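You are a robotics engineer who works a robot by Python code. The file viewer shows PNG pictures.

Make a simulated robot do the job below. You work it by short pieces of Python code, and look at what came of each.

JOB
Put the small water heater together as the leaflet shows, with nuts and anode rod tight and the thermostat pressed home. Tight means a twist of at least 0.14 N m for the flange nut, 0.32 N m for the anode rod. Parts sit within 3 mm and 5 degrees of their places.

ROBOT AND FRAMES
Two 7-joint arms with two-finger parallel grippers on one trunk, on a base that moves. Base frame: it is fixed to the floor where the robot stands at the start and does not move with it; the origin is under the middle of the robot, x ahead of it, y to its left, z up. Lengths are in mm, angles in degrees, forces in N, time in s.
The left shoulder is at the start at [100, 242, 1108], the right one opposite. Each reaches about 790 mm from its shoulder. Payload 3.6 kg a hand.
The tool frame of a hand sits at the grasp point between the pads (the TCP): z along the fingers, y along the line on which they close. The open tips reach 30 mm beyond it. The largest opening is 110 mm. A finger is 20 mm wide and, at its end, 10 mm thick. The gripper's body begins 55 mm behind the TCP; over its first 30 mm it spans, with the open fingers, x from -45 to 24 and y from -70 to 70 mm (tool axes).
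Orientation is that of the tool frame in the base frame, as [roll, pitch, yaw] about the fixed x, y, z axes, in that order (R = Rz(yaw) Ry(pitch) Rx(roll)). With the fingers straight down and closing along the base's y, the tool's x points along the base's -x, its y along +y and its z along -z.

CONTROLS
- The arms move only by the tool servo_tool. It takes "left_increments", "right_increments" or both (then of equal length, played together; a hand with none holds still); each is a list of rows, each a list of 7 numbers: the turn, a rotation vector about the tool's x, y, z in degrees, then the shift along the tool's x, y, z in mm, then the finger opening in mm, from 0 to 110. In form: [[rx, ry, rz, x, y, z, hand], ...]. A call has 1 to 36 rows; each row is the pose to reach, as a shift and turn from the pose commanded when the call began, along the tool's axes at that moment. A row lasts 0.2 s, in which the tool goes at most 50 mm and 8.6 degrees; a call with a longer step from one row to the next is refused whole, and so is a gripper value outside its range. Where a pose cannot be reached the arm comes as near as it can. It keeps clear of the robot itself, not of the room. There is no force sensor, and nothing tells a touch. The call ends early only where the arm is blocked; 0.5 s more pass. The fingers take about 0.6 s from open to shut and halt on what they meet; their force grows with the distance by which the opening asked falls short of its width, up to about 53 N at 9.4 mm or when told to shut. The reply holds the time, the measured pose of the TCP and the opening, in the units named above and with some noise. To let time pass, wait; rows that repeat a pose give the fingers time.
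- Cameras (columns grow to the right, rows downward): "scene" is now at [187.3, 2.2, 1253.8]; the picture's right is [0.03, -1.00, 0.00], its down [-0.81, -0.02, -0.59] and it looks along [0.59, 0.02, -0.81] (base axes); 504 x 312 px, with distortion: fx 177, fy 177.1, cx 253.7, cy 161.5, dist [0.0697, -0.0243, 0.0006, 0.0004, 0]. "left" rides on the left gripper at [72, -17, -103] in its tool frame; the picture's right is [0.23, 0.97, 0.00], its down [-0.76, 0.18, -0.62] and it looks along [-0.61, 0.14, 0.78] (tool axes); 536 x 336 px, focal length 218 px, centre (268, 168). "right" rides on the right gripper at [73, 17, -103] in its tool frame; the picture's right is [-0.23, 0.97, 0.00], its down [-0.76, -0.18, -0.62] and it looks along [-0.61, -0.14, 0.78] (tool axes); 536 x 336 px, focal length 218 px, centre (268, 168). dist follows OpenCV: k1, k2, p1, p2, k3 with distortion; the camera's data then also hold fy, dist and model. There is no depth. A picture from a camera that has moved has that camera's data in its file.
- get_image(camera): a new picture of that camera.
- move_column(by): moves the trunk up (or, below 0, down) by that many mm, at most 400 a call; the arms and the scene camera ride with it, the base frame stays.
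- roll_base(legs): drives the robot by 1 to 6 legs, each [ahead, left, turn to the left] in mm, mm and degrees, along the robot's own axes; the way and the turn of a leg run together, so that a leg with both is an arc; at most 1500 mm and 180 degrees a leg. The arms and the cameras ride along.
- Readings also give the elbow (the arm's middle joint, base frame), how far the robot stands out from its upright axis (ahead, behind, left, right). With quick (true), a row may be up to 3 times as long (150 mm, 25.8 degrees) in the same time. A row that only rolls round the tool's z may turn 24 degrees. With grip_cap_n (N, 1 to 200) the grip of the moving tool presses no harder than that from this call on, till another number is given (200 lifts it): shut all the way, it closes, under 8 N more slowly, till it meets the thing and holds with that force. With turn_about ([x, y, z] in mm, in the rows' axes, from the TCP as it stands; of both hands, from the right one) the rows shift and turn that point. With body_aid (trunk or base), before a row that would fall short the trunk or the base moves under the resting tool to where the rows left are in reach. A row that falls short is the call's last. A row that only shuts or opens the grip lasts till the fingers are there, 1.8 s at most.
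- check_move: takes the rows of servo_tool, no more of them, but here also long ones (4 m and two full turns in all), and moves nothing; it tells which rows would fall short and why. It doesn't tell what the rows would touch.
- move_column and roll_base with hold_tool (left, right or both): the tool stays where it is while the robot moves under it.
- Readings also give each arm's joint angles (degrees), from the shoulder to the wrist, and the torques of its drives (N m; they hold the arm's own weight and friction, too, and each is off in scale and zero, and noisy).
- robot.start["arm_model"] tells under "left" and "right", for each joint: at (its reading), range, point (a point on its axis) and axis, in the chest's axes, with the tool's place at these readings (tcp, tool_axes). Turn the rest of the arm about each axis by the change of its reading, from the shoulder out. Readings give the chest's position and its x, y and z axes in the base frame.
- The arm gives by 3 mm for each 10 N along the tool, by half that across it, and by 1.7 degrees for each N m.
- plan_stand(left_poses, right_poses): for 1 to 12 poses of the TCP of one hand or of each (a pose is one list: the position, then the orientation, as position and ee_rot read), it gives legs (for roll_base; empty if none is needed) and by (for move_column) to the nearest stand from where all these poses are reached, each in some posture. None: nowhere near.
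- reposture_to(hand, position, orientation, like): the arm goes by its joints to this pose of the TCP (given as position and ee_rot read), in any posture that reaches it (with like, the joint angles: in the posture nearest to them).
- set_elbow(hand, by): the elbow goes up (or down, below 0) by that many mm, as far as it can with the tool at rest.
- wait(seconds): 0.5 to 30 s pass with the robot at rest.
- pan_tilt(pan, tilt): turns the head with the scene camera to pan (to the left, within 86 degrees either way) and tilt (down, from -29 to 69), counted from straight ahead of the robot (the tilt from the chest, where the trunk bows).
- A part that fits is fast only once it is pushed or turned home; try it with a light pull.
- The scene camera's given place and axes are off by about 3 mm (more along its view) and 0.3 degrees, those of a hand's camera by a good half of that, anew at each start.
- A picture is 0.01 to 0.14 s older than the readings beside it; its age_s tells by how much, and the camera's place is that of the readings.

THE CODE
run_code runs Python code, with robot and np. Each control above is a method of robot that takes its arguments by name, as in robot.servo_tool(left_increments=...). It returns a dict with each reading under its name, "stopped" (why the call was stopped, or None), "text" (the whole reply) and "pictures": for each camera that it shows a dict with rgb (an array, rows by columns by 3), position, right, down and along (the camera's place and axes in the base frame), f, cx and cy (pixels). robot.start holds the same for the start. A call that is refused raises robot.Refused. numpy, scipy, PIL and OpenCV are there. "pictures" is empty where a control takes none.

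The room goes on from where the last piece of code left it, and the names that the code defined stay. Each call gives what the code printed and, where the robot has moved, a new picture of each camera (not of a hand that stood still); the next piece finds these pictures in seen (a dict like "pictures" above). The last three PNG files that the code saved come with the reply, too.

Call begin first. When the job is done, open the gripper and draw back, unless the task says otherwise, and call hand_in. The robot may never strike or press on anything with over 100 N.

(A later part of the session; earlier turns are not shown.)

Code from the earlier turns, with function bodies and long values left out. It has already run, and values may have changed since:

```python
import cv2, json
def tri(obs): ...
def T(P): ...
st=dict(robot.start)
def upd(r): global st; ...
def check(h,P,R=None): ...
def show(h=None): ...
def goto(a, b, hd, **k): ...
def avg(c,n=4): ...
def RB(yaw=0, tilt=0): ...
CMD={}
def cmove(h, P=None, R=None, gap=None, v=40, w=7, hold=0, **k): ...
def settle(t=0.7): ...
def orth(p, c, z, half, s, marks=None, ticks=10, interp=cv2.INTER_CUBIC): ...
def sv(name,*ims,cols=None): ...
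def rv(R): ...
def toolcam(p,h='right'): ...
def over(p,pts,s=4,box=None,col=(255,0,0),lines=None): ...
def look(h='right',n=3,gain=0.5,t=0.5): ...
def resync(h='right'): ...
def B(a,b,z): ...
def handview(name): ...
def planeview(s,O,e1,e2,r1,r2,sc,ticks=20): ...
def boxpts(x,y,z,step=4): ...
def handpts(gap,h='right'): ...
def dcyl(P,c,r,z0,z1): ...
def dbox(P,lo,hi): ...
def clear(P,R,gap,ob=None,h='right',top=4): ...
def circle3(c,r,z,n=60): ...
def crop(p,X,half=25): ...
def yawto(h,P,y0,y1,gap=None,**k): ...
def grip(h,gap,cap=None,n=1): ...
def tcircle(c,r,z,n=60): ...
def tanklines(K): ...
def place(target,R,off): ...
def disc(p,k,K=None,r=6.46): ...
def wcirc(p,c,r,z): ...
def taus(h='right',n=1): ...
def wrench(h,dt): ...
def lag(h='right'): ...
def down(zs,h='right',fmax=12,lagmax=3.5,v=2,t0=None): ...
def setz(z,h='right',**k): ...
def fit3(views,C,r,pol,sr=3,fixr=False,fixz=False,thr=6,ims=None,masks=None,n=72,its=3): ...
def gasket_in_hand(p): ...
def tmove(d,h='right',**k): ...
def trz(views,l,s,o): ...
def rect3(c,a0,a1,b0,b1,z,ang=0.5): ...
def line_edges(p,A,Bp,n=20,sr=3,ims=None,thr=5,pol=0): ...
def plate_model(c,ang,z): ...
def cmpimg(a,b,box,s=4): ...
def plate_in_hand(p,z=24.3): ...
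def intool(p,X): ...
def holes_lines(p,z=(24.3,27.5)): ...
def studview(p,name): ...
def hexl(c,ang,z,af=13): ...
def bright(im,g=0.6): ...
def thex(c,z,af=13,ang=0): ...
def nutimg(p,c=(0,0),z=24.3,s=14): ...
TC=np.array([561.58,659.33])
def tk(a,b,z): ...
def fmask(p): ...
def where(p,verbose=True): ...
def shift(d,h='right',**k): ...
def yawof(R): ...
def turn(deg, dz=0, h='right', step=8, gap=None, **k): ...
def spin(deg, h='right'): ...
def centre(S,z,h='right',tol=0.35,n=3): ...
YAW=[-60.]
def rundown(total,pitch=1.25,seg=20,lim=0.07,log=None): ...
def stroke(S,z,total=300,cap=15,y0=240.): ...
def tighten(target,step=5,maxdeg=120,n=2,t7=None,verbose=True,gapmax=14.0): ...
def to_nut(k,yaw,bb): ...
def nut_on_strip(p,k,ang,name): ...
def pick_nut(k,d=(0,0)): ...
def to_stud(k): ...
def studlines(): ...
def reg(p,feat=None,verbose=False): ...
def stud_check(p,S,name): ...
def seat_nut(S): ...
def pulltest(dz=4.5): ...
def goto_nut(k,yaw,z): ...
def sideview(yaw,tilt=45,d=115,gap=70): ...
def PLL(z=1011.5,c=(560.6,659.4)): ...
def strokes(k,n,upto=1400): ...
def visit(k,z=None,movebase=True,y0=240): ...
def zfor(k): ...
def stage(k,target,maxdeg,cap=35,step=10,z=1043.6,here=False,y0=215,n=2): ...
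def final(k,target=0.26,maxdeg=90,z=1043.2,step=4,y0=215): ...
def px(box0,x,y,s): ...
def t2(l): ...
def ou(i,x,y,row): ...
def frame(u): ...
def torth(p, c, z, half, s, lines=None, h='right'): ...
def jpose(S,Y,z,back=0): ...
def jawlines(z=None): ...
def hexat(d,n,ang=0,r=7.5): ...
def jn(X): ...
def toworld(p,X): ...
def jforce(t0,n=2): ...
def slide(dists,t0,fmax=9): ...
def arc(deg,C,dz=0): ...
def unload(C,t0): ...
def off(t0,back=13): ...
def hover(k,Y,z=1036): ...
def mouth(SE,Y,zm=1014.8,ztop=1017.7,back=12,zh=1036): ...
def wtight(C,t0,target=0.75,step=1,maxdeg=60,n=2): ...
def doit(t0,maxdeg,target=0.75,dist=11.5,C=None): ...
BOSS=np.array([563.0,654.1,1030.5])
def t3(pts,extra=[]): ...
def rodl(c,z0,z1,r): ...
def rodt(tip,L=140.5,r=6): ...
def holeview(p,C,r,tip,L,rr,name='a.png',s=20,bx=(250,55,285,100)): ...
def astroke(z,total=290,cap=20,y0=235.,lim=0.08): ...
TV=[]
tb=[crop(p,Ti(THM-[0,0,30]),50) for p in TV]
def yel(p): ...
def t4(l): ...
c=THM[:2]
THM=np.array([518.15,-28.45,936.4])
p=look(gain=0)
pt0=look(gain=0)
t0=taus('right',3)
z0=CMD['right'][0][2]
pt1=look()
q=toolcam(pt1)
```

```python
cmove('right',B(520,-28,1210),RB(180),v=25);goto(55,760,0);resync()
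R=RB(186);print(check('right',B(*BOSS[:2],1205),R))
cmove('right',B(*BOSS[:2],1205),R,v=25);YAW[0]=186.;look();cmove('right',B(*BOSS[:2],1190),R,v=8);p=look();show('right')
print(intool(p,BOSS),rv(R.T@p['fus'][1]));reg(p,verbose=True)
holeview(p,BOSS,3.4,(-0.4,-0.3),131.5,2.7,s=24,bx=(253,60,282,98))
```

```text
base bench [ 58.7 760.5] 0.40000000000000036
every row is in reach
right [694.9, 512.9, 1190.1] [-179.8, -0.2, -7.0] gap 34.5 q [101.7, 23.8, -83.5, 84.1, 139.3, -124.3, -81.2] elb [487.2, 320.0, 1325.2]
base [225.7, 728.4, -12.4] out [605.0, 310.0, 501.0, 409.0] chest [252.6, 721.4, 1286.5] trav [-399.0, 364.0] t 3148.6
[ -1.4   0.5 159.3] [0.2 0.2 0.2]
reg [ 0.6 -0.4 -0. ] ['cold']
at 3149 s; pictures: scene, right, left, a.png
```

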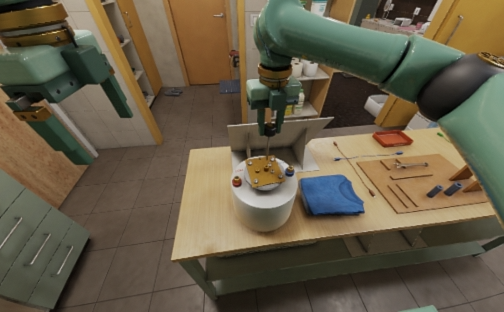

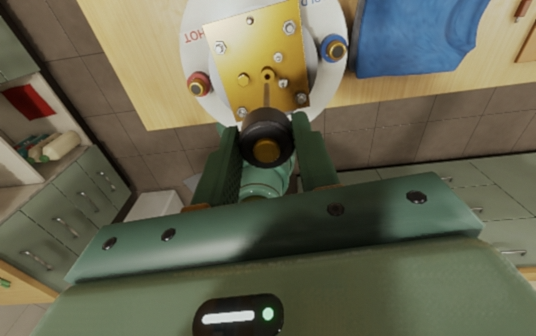

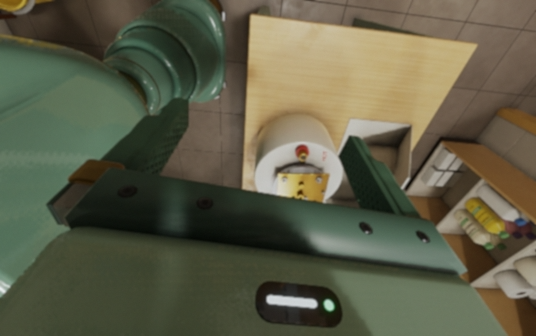

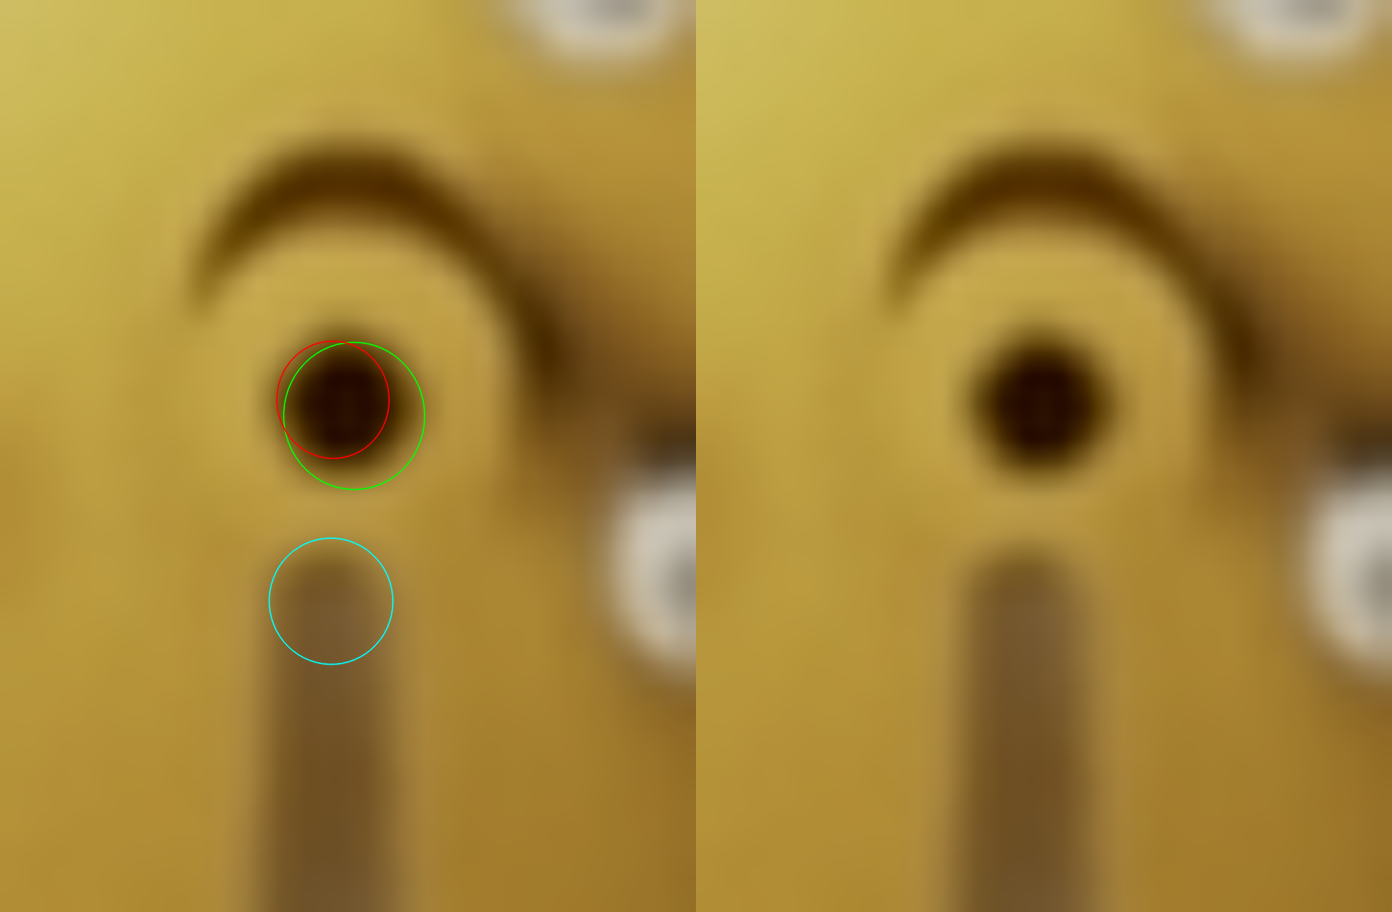

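```python
BH=toworld(p,[-0.95,0.1,159.3]);print(BH);TIP=np.array([-0.7,-0.4,0])
PT1=B(*BH[:2],1172)-R@TIP
cmove('right',PT1,R,v=4);look();cmove('right',np.r_[PT1[:2],1166],R,v=2);p=look(gain=0);print(intool(p,BH));t0=taus('right',3)
holeview(p,BH,3.4,TIP[:2],131.5,2.7,s=24,bx=(253,65,282,103))
```

```text
[ 563.4  654.6 1030.5]
[ -0.2  -1.  136. ]
at 3153 s; pictures: scene, right, a.png
```

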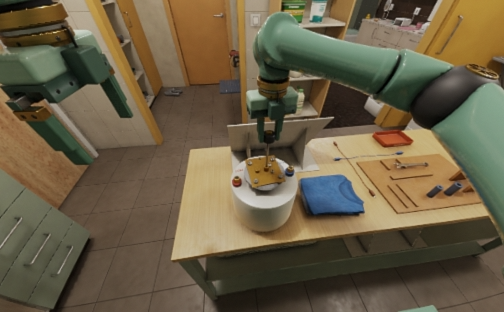

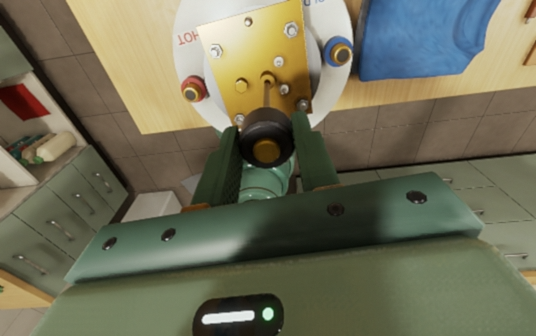

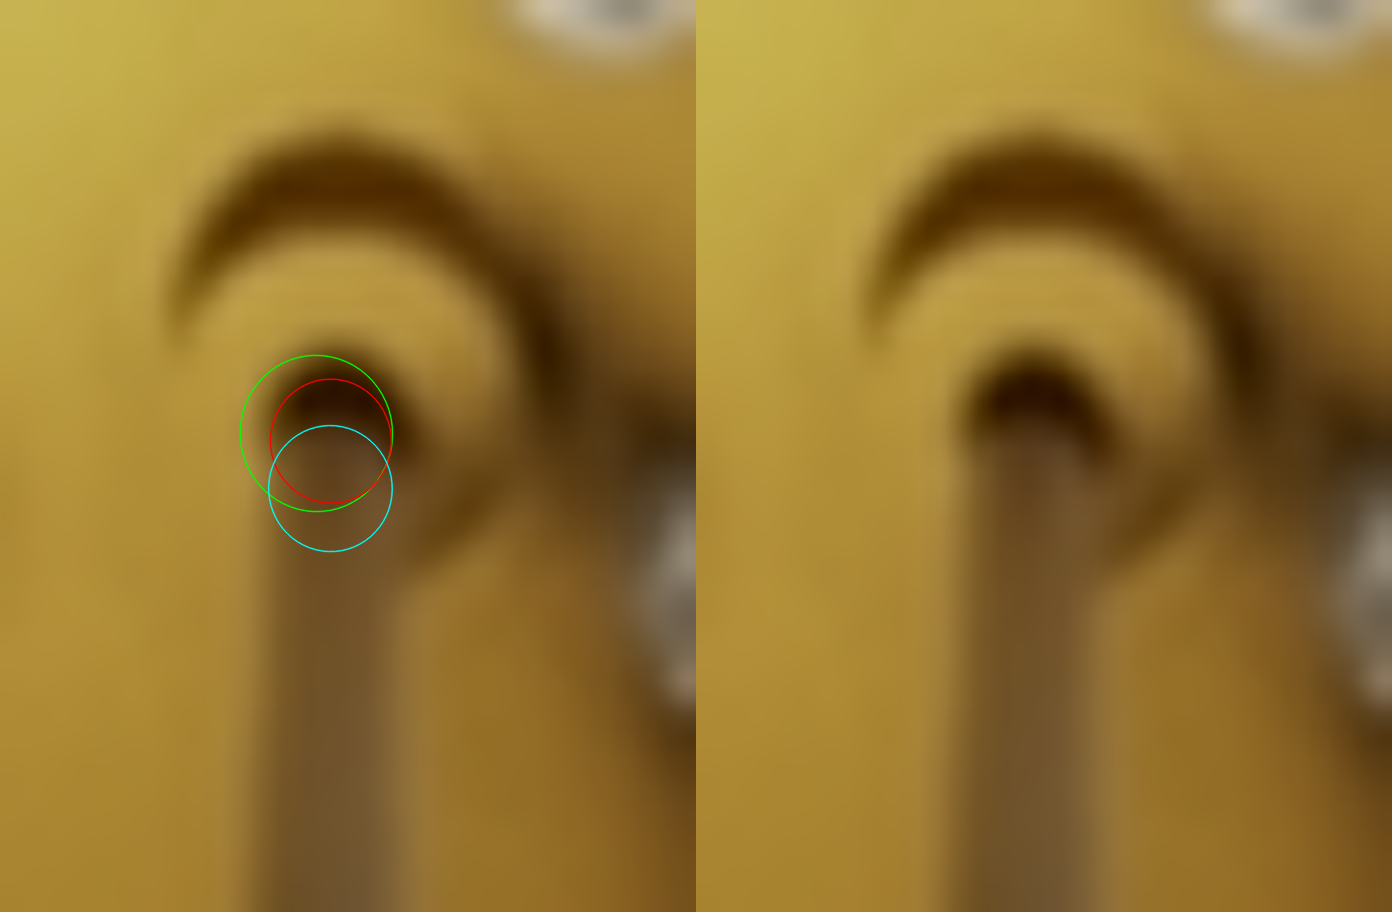

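```python
ok=down([1163,1161,1159,1157,1155,1152,1148],t0=t0,fmax=3.5,lagmax=2.8,v=1.5)
p=look(gain=0);print(T(p['fus'][0]));holeview(p,BH,3.4,TIP[:2],131.5,2.7,s=24,bx=(253,68,282,106))
```

```text
z 1163 lag [-0.9 -0.5  1. ] F [1.2 1.1 0.3] Tz 0.01 gap 34.5
z 1161 lag [-1.1 -1.   0.2] F [1.5 1.4 0.8] Tz -0.02 gap 34.5
z 1159 lag [-0.4 -0.6  0.5] F [1.1 0.5 1.7] Tz 0.02 gap 34.5
z 1157 lag [0.7 0.1 0.9] F [-1.  -1.2  0.1] Tz -0.01 gap 34.5
z 1155 lag [ 0.5  0.8 -0.6] F [1.1 0.7 0.3] Tz -0.04 gap 34.5
z 1152 lag [0.2 0.7 0.3] F [1.4 0.9 0.2] Tz 0.01 gap 34.5
z 1148 lag [ 0.6 -0.2  0. ] F [-0.8 -0.7  0.1] Tz -0.04 gap 34.5
[ 564.9  654.1 1147.5]
at 3159 s; pictures: scene, right, a.png
```

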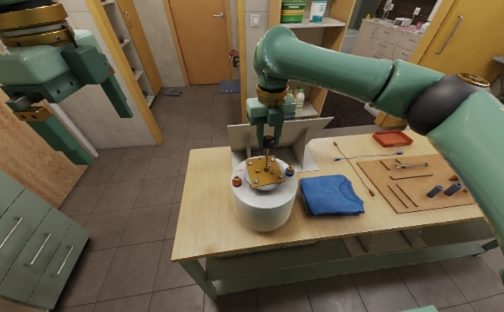

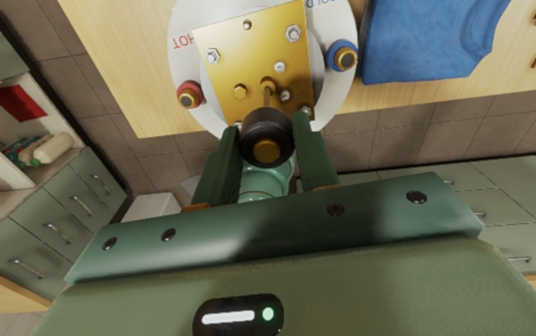

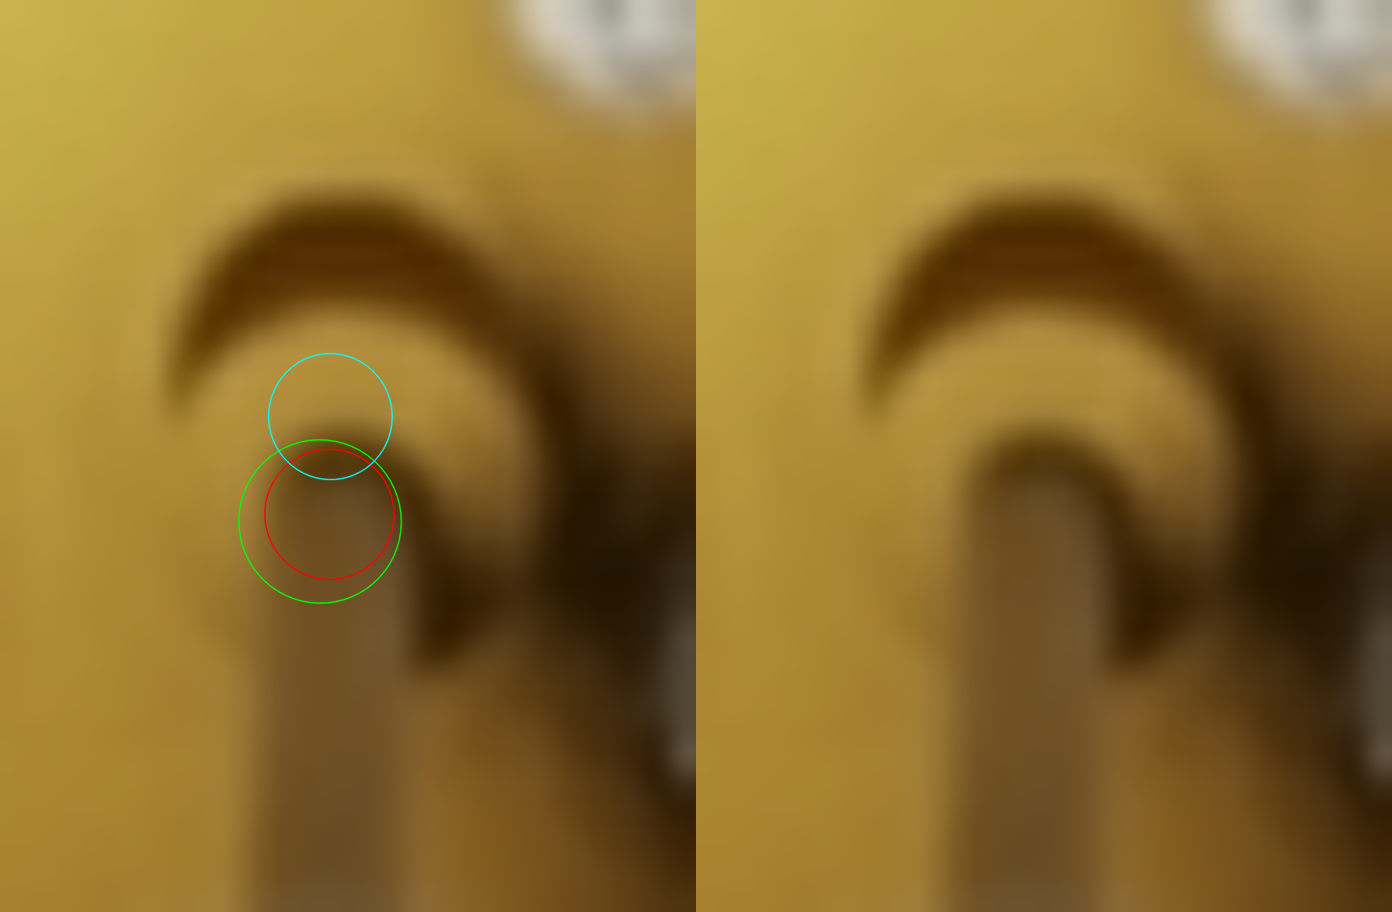

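```python
cmove('right',B(563.7,654.3,1144),R,v=2)
ok=down([1136,1126,1116,1106],t0=t0,fmax=5,lagmax=2.8,v=4)
if ok:
    p=look();cmove('right',B(563.5,654.3,1104),R,v=2);t0=taus('right',2)
    ok=down([1096,1088,1082,1077],t0=t0,fmax=5,lagmax=2.8,v=3)
if ok:
    t0=taus('right',3);ok=down([1074,1072,1070,1068,1066.5,1065,1063.5,1062,1061,1060,1059],t0=t0,fmax=5,lagmax=2.8,v=1.5)
p=look(gain=0);print(T(p['fus'][0]),rv(R.T@p['fus'][1]))
sv('a.png',over(p,[],6,(200,70,340,190)))
```

```text
z 1136 lag [-1.5 -1.3  0.3] F [ 1.4 -0.   0.3] Tz -0.04 gap 34.5
z 1126 lag [0.3 0.6 0.3] F [3.4 1.3 0.6] Tz 0.01 gap 34.5
z 1116 lag [-0.5  0.3 -0.4] F [3.4 1.4 0.6] Tz 0.0 gap 34.5
z 1106 lag [-1.1 -0.4  1.5] F [4.1 1.7 0.3] Tz 0.03 gap 34.5
z 1096 lag [-0.4 -0.3  0.4] F [ 0.4  0.2 -0. ] Tz -0.04 gap 34.5
z 1088 lag [-0.4  0.1 -0.3] F [-0.  -1.2  0.6] Tz -0.02 gap 34.5
z 1082 lag [-0.5 -0.4 -0.7] F [ 1.2 -0.4 -0.2] Tz -0.04 gap 34.5
z 1077 lag [ 1.2 -0.4  0.3] F [-1.7 -2.3  0.5] Tz -0.07 gap 34.5
z 1074 lag [0.2 0.3 0.4] F [-0.4 -0.5  1. ] Tz -0.01 gap 34.5
z 1072 lag [-0.4 -1.2  0.3] F [3.4 1.8 0.6] Tz 0.02 gap 34.5
z 1070 lag [-1.4 -0.1 -0.1] F [-0.2 -0.5 -0.5] Tz 0.02 gap 34.5
z 1068 lag [-1.  -2.  -0.3] F [ 0.5 -0.4 -0.3] Tz 0.0 gap 34.5
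z 1066.5 lag [-1.2 -0.9 -0.5] F [0.5 0.9 0.2] Tz -0.04 gap 34.5
z 1065 lag [ 0.2  0.5 -1.4] F [-0.6 -0.5 -0. ] Tz -0.03 gap 34.5
z 1063.5 lag [-0.4 -0.5  0.4] F [ 0.  -0.6 -0.1] Tz -0.03 gap 34.5
z 1062 lag [-1.4 -1.   0.4] F [-0.4 -0.   1.6] Tz 0.03 gap 34.5
z 1061 lag [-1.7 -1.5  1.1] F [-0.8  0.2  2.2] Tz 0.01 gap 34.5
z 1060 lag [-1.7 -1.5  2.1] F [-1.1  0.5  4.4] Tz -0.02 gap 34.5
z 1059 lag [-1.7 -1.5  3.1] F [-2.2 -0.8  7. ] Tz -0.01 gap 34.5
contact
[ 562.   654.1 1062.4] [-0.1 -0.   0. ]
at 3176 s; pictures: scene, right, a.png
```

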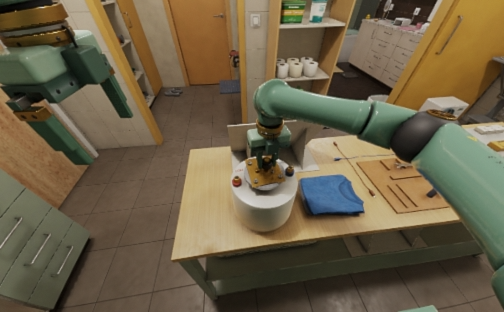

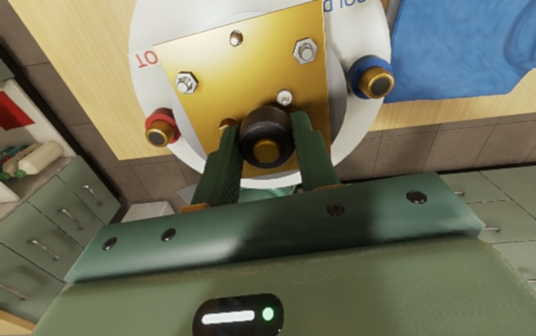

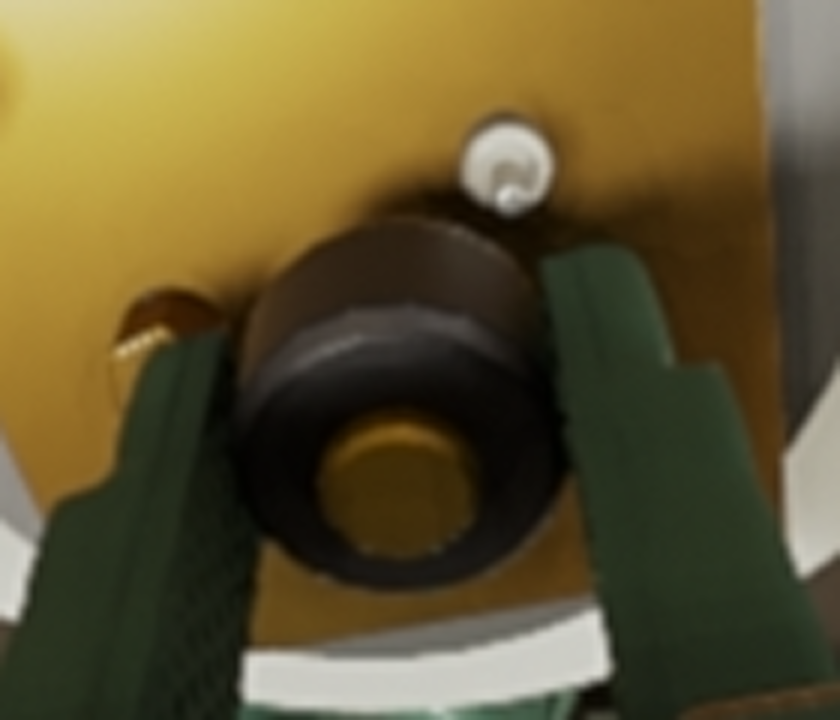

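```python
grip('right',0,200);settle();print(st['right_finger_gap'],st['right_position'][2])
for zz in np.arange(1057.5,1048,-1.5):
    setz(zz,v=1);w=wrench('right',taus('right',2)-t0);print(round(zz,1),'z',st['right_position'][2],'F',w[:3])
    if w[2]>28:break
p=look(gain=0);print(T(p['fus'][0]));q=toolcam(p)
sv('a.png',over(toolcam(pt1),[],6,(225,90,310,180)),over(q,[],6,(225,90,310,180)))
```

```text
34.1 1062.1
OFF right 5.2 0.1 
1057.5 z 1062.1 F [-1.1 -1.3 10.6]
OFF right 6.5 0.2 
1056.0 z 1062.1 F [-0.7 -1.2 11.8]
OFF right 7.9 0.2 
1054.5 z 1062.1 F [-1.2 -1.9 17. ]
OFF right 9.4 0.2 
1053.0 z 1062.1 F [-1.5 -2.5 21.3]
OFF right 10.8 0.2 
1051.5 z 1062.1 F [-0.8 -2.4 23.4]
OFF right 12.3 0.2 
1050.0 z 1062.1 F [-1.6 -3.  27.9]
OFF right 13.8 0.2 
1048.5 z 1062.1 F [-1.7 -3.5 29.8]
[ 562.5  653.2 1062.8]
at 3185 s; pictures: scene, a.png
```

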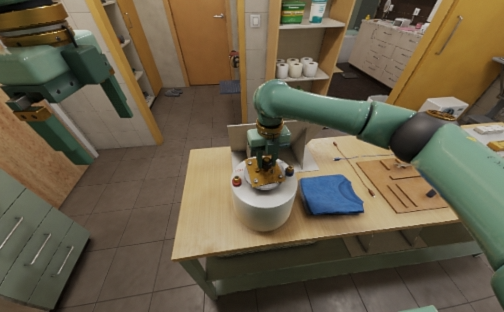

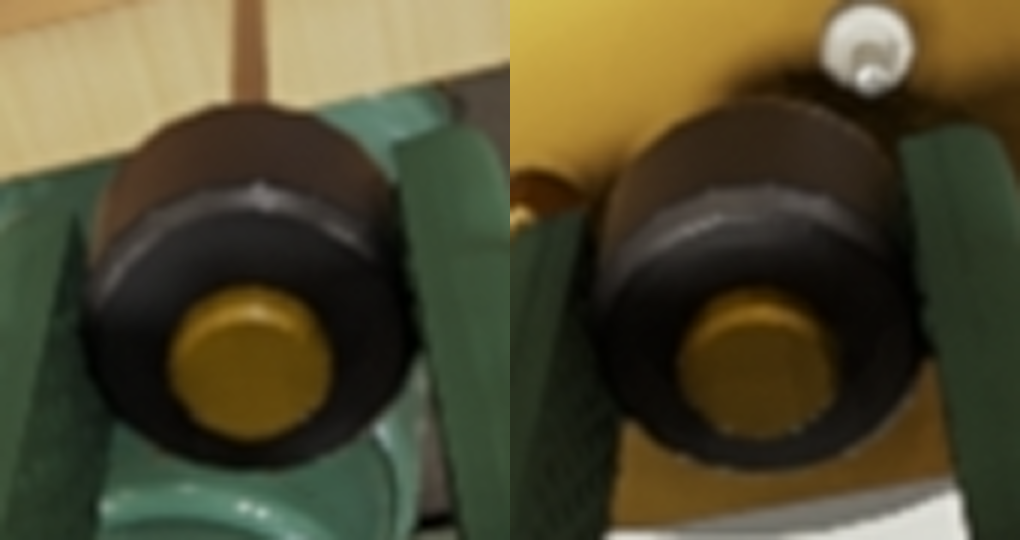

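```python
setz(1061.5,v=2);settle();ta=taus('right',3);print(st['right_position'][2],wrench('right',ta-t0)[:3])
for zz in [1062.5,1063.3,1064.1]:
    setz(zz,v=1);w=wrench('right',taus('right',3)-t0);print(zz,'z',st['right_position'][2],'F',w[:3],'lag',lag())
    if st['right_position'][2]>1063.2:break
```

```text
1062.1 [-0.9 -1.6  0.8]
1062.5 z 1062.1 F [-0.7  0.5 -1.7] lag [-1.7 -1.5 -0.4]
1063.3 z 1062.1 F [-0.3  1.  -4.9] lag [-1.7 -1.5 -1.2]
1064.1 z 1062.1 F [-1.1  0.7 -4.3] lag [-1.7 -1.5 -2. ]
at 3192 s; pictures: scene
```

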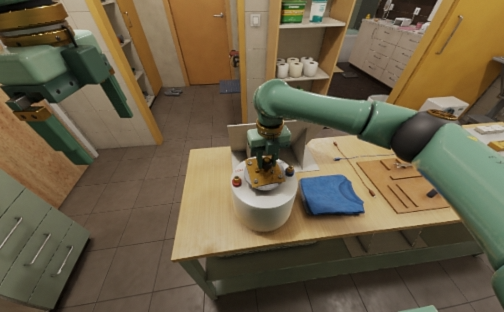

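```python
for zz in [1060,1057,1054]: setz(zz,v=1.5)
w=wrench('right',taus('right',2)-t0);print(st['right_position'][2],w[:3])
setz(1061.5,v=2);settle();grip('right',56);settle();setz(1075,v=4);setz(1130,v=15);resync()
yawto('right',B(500,654,1150),186,0,gap=100);YAW[0]=0.
R=RB(0,60);P=B(563,654,1030)-R[:,2]*105;print(T(P),check('right',P,R))
cmove('right',P+[0,0,40],R,v=20);look();cmove('right',P,R,v=10);pT=look();show('right')
sv('a.png',np.ascontiguousarray(over(pT,[],6,(135,10,400,160))[::-1,::-1]))
```

```text
OFF right 5.6 0.2 
OFF right 8.4 0.2 
1062.1 [-0.8 -1.7 16.6]
[ 472.1  654.  1082.5] every row is in reach
right [603.6, 533.5, 1082.5] [-179.4, 59.9, 167.5] gap 100.2 q [106.9, 19.9, -129.5, 138.7, 61.8, -118.6, 172.3] elb [488.7, 332.4, 1338.5]
base [225.7, 728.4, -12.4] out [463.0, 310.0, 501.0, 402.0] chest [251.6, 723.1, 1289.5] trav [-404.0, 359.0] t 3211.8
at 3212 s; pictures: scene, right, a.png
```

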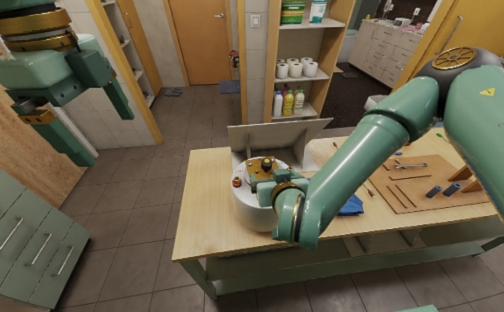

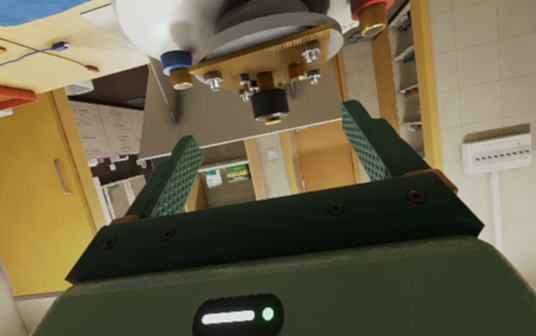

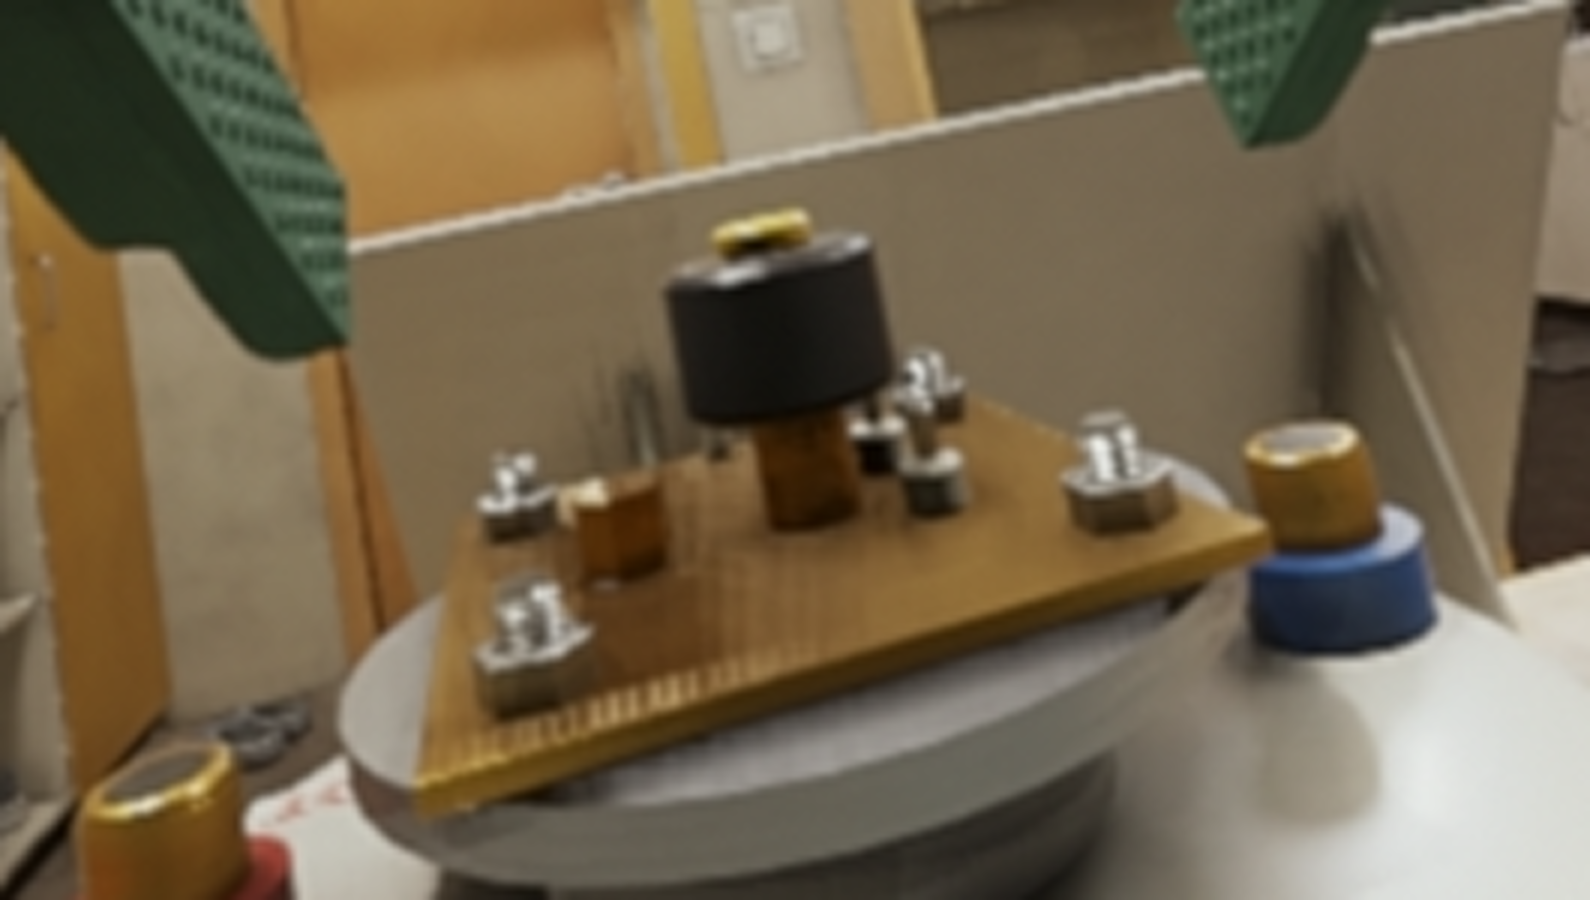

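```python
c=np.array([563.0,654.1]);b=crop(pT,B(*c,1033),30)
sv('a.png',np.ascontiguousarray(np.hstack([over(pT,[],13,b),over(pT,[],13,b,lines=[circle3(c,8,1011.5),(circle3(c,8,1030.5),(255,0,0)),circle3(c,17.3,1030.5),circle3(c,8.3,1056.9)])])[::-1,::-1]))
cmove('right',B(470,654,1170),RB(10),v=20);resync()
yawto('right',B(545,659,1160),10,180,gap=100);YAW[0]=180.;pF=look()
sv('b.png',orth(pF,TC,1011.5,115,4.5))
```

```text
at 3221 s; pictures: scene, right, a.png, b.png
```

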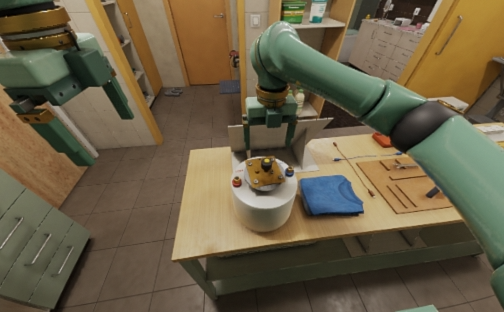

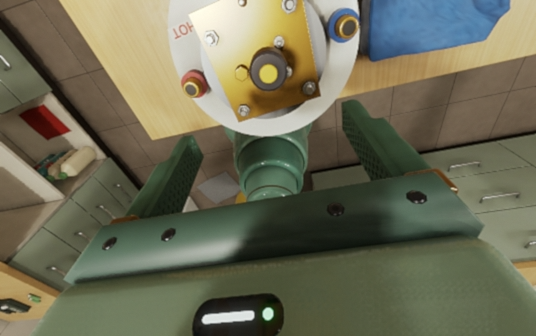

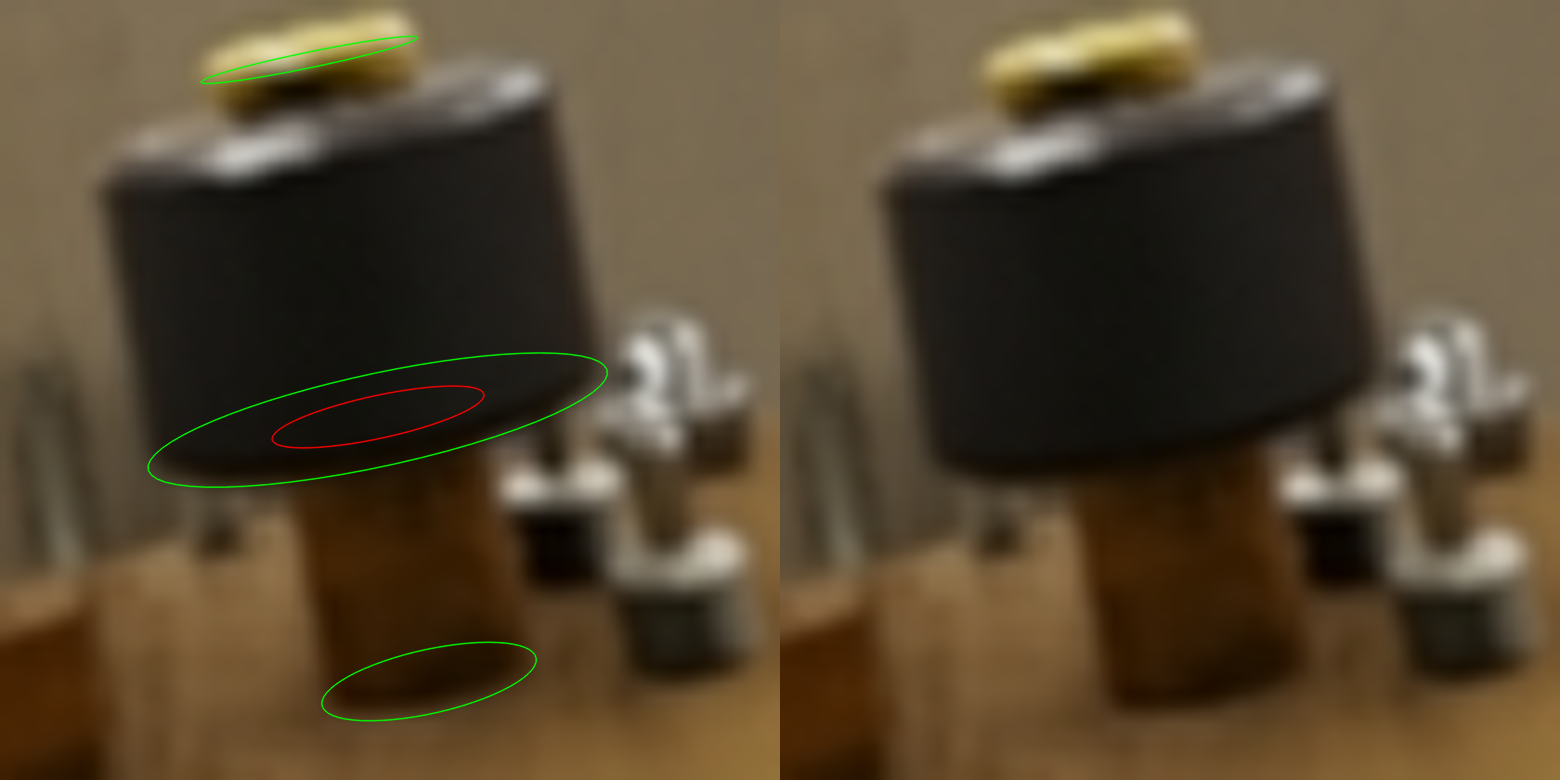

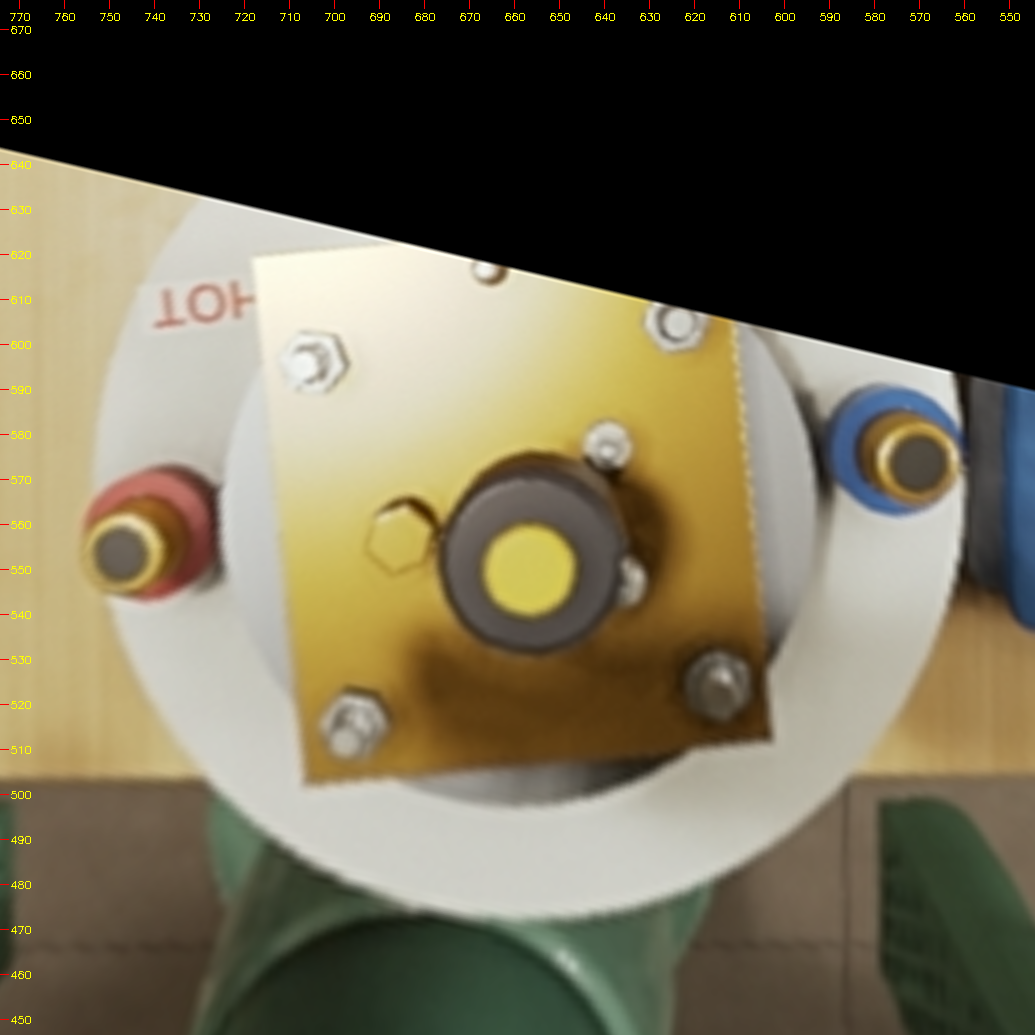

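```python
cmove('right',B(450,480,1230),RB(180),gap=100,v=25)
goto(-60,330,0);resync()
upd(robot.pan_tilt(pan=0,tilt=40));settle(2)
s=avg('scene',4) if True else None
sv('a.png',cv2.resize(s['rgb'],None,fx=3,fy=3,interpolation=cv2.INTER_CUBIC));show()
```

```text
base bench [-65.5 327.5] -0.5
left [435.1, 426.4, 1287.9] [179.9, -0.1, 70.1] gap 110.0 q [136.9, 42.2, -108.5, 108.9, 159.1, -111.7, 1.7] elb [338.3, 698.9, 1457.3]
right [325.3, -31.1, 1229.3] [-179.7, -0.1, -13.3] gap 100.2 q [100.4, 59.9, -72.8, 115.6, 156.9, -139.4, -67.9] elb [115.3, -204.7, 1317.5]
base [8.8, 334.1, -13.3] out [490.0, 305.0, 501.0, 568.0] chest [35.9, 325.1, 1291.8] trav [-406.0, 357.0] t 3230.6
at 3231 s; pictures: scene, right, left, a.png
```

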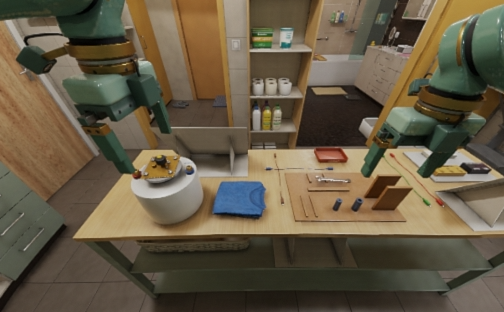

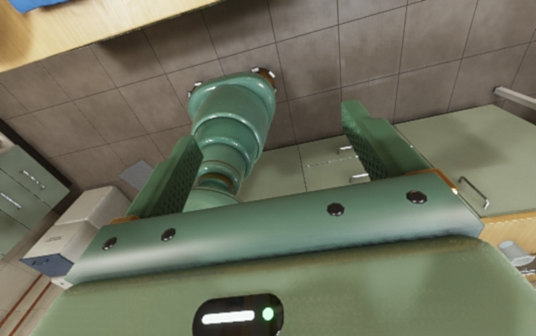

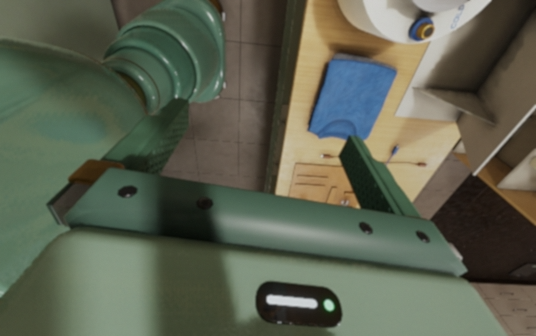

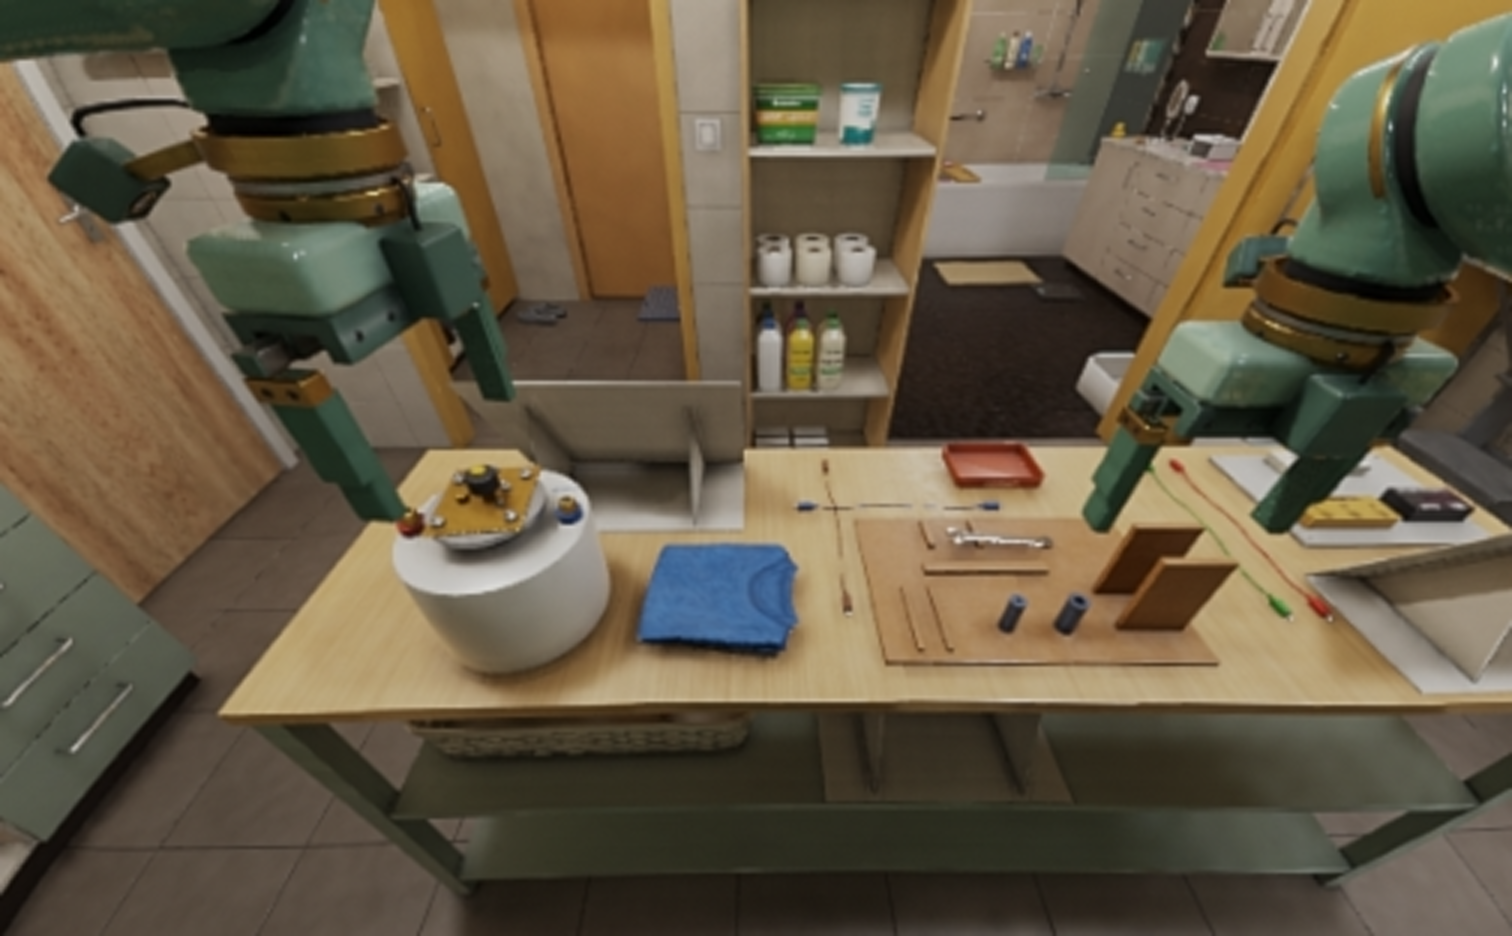

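Request:
hand_in()

```text
Handed in.
```

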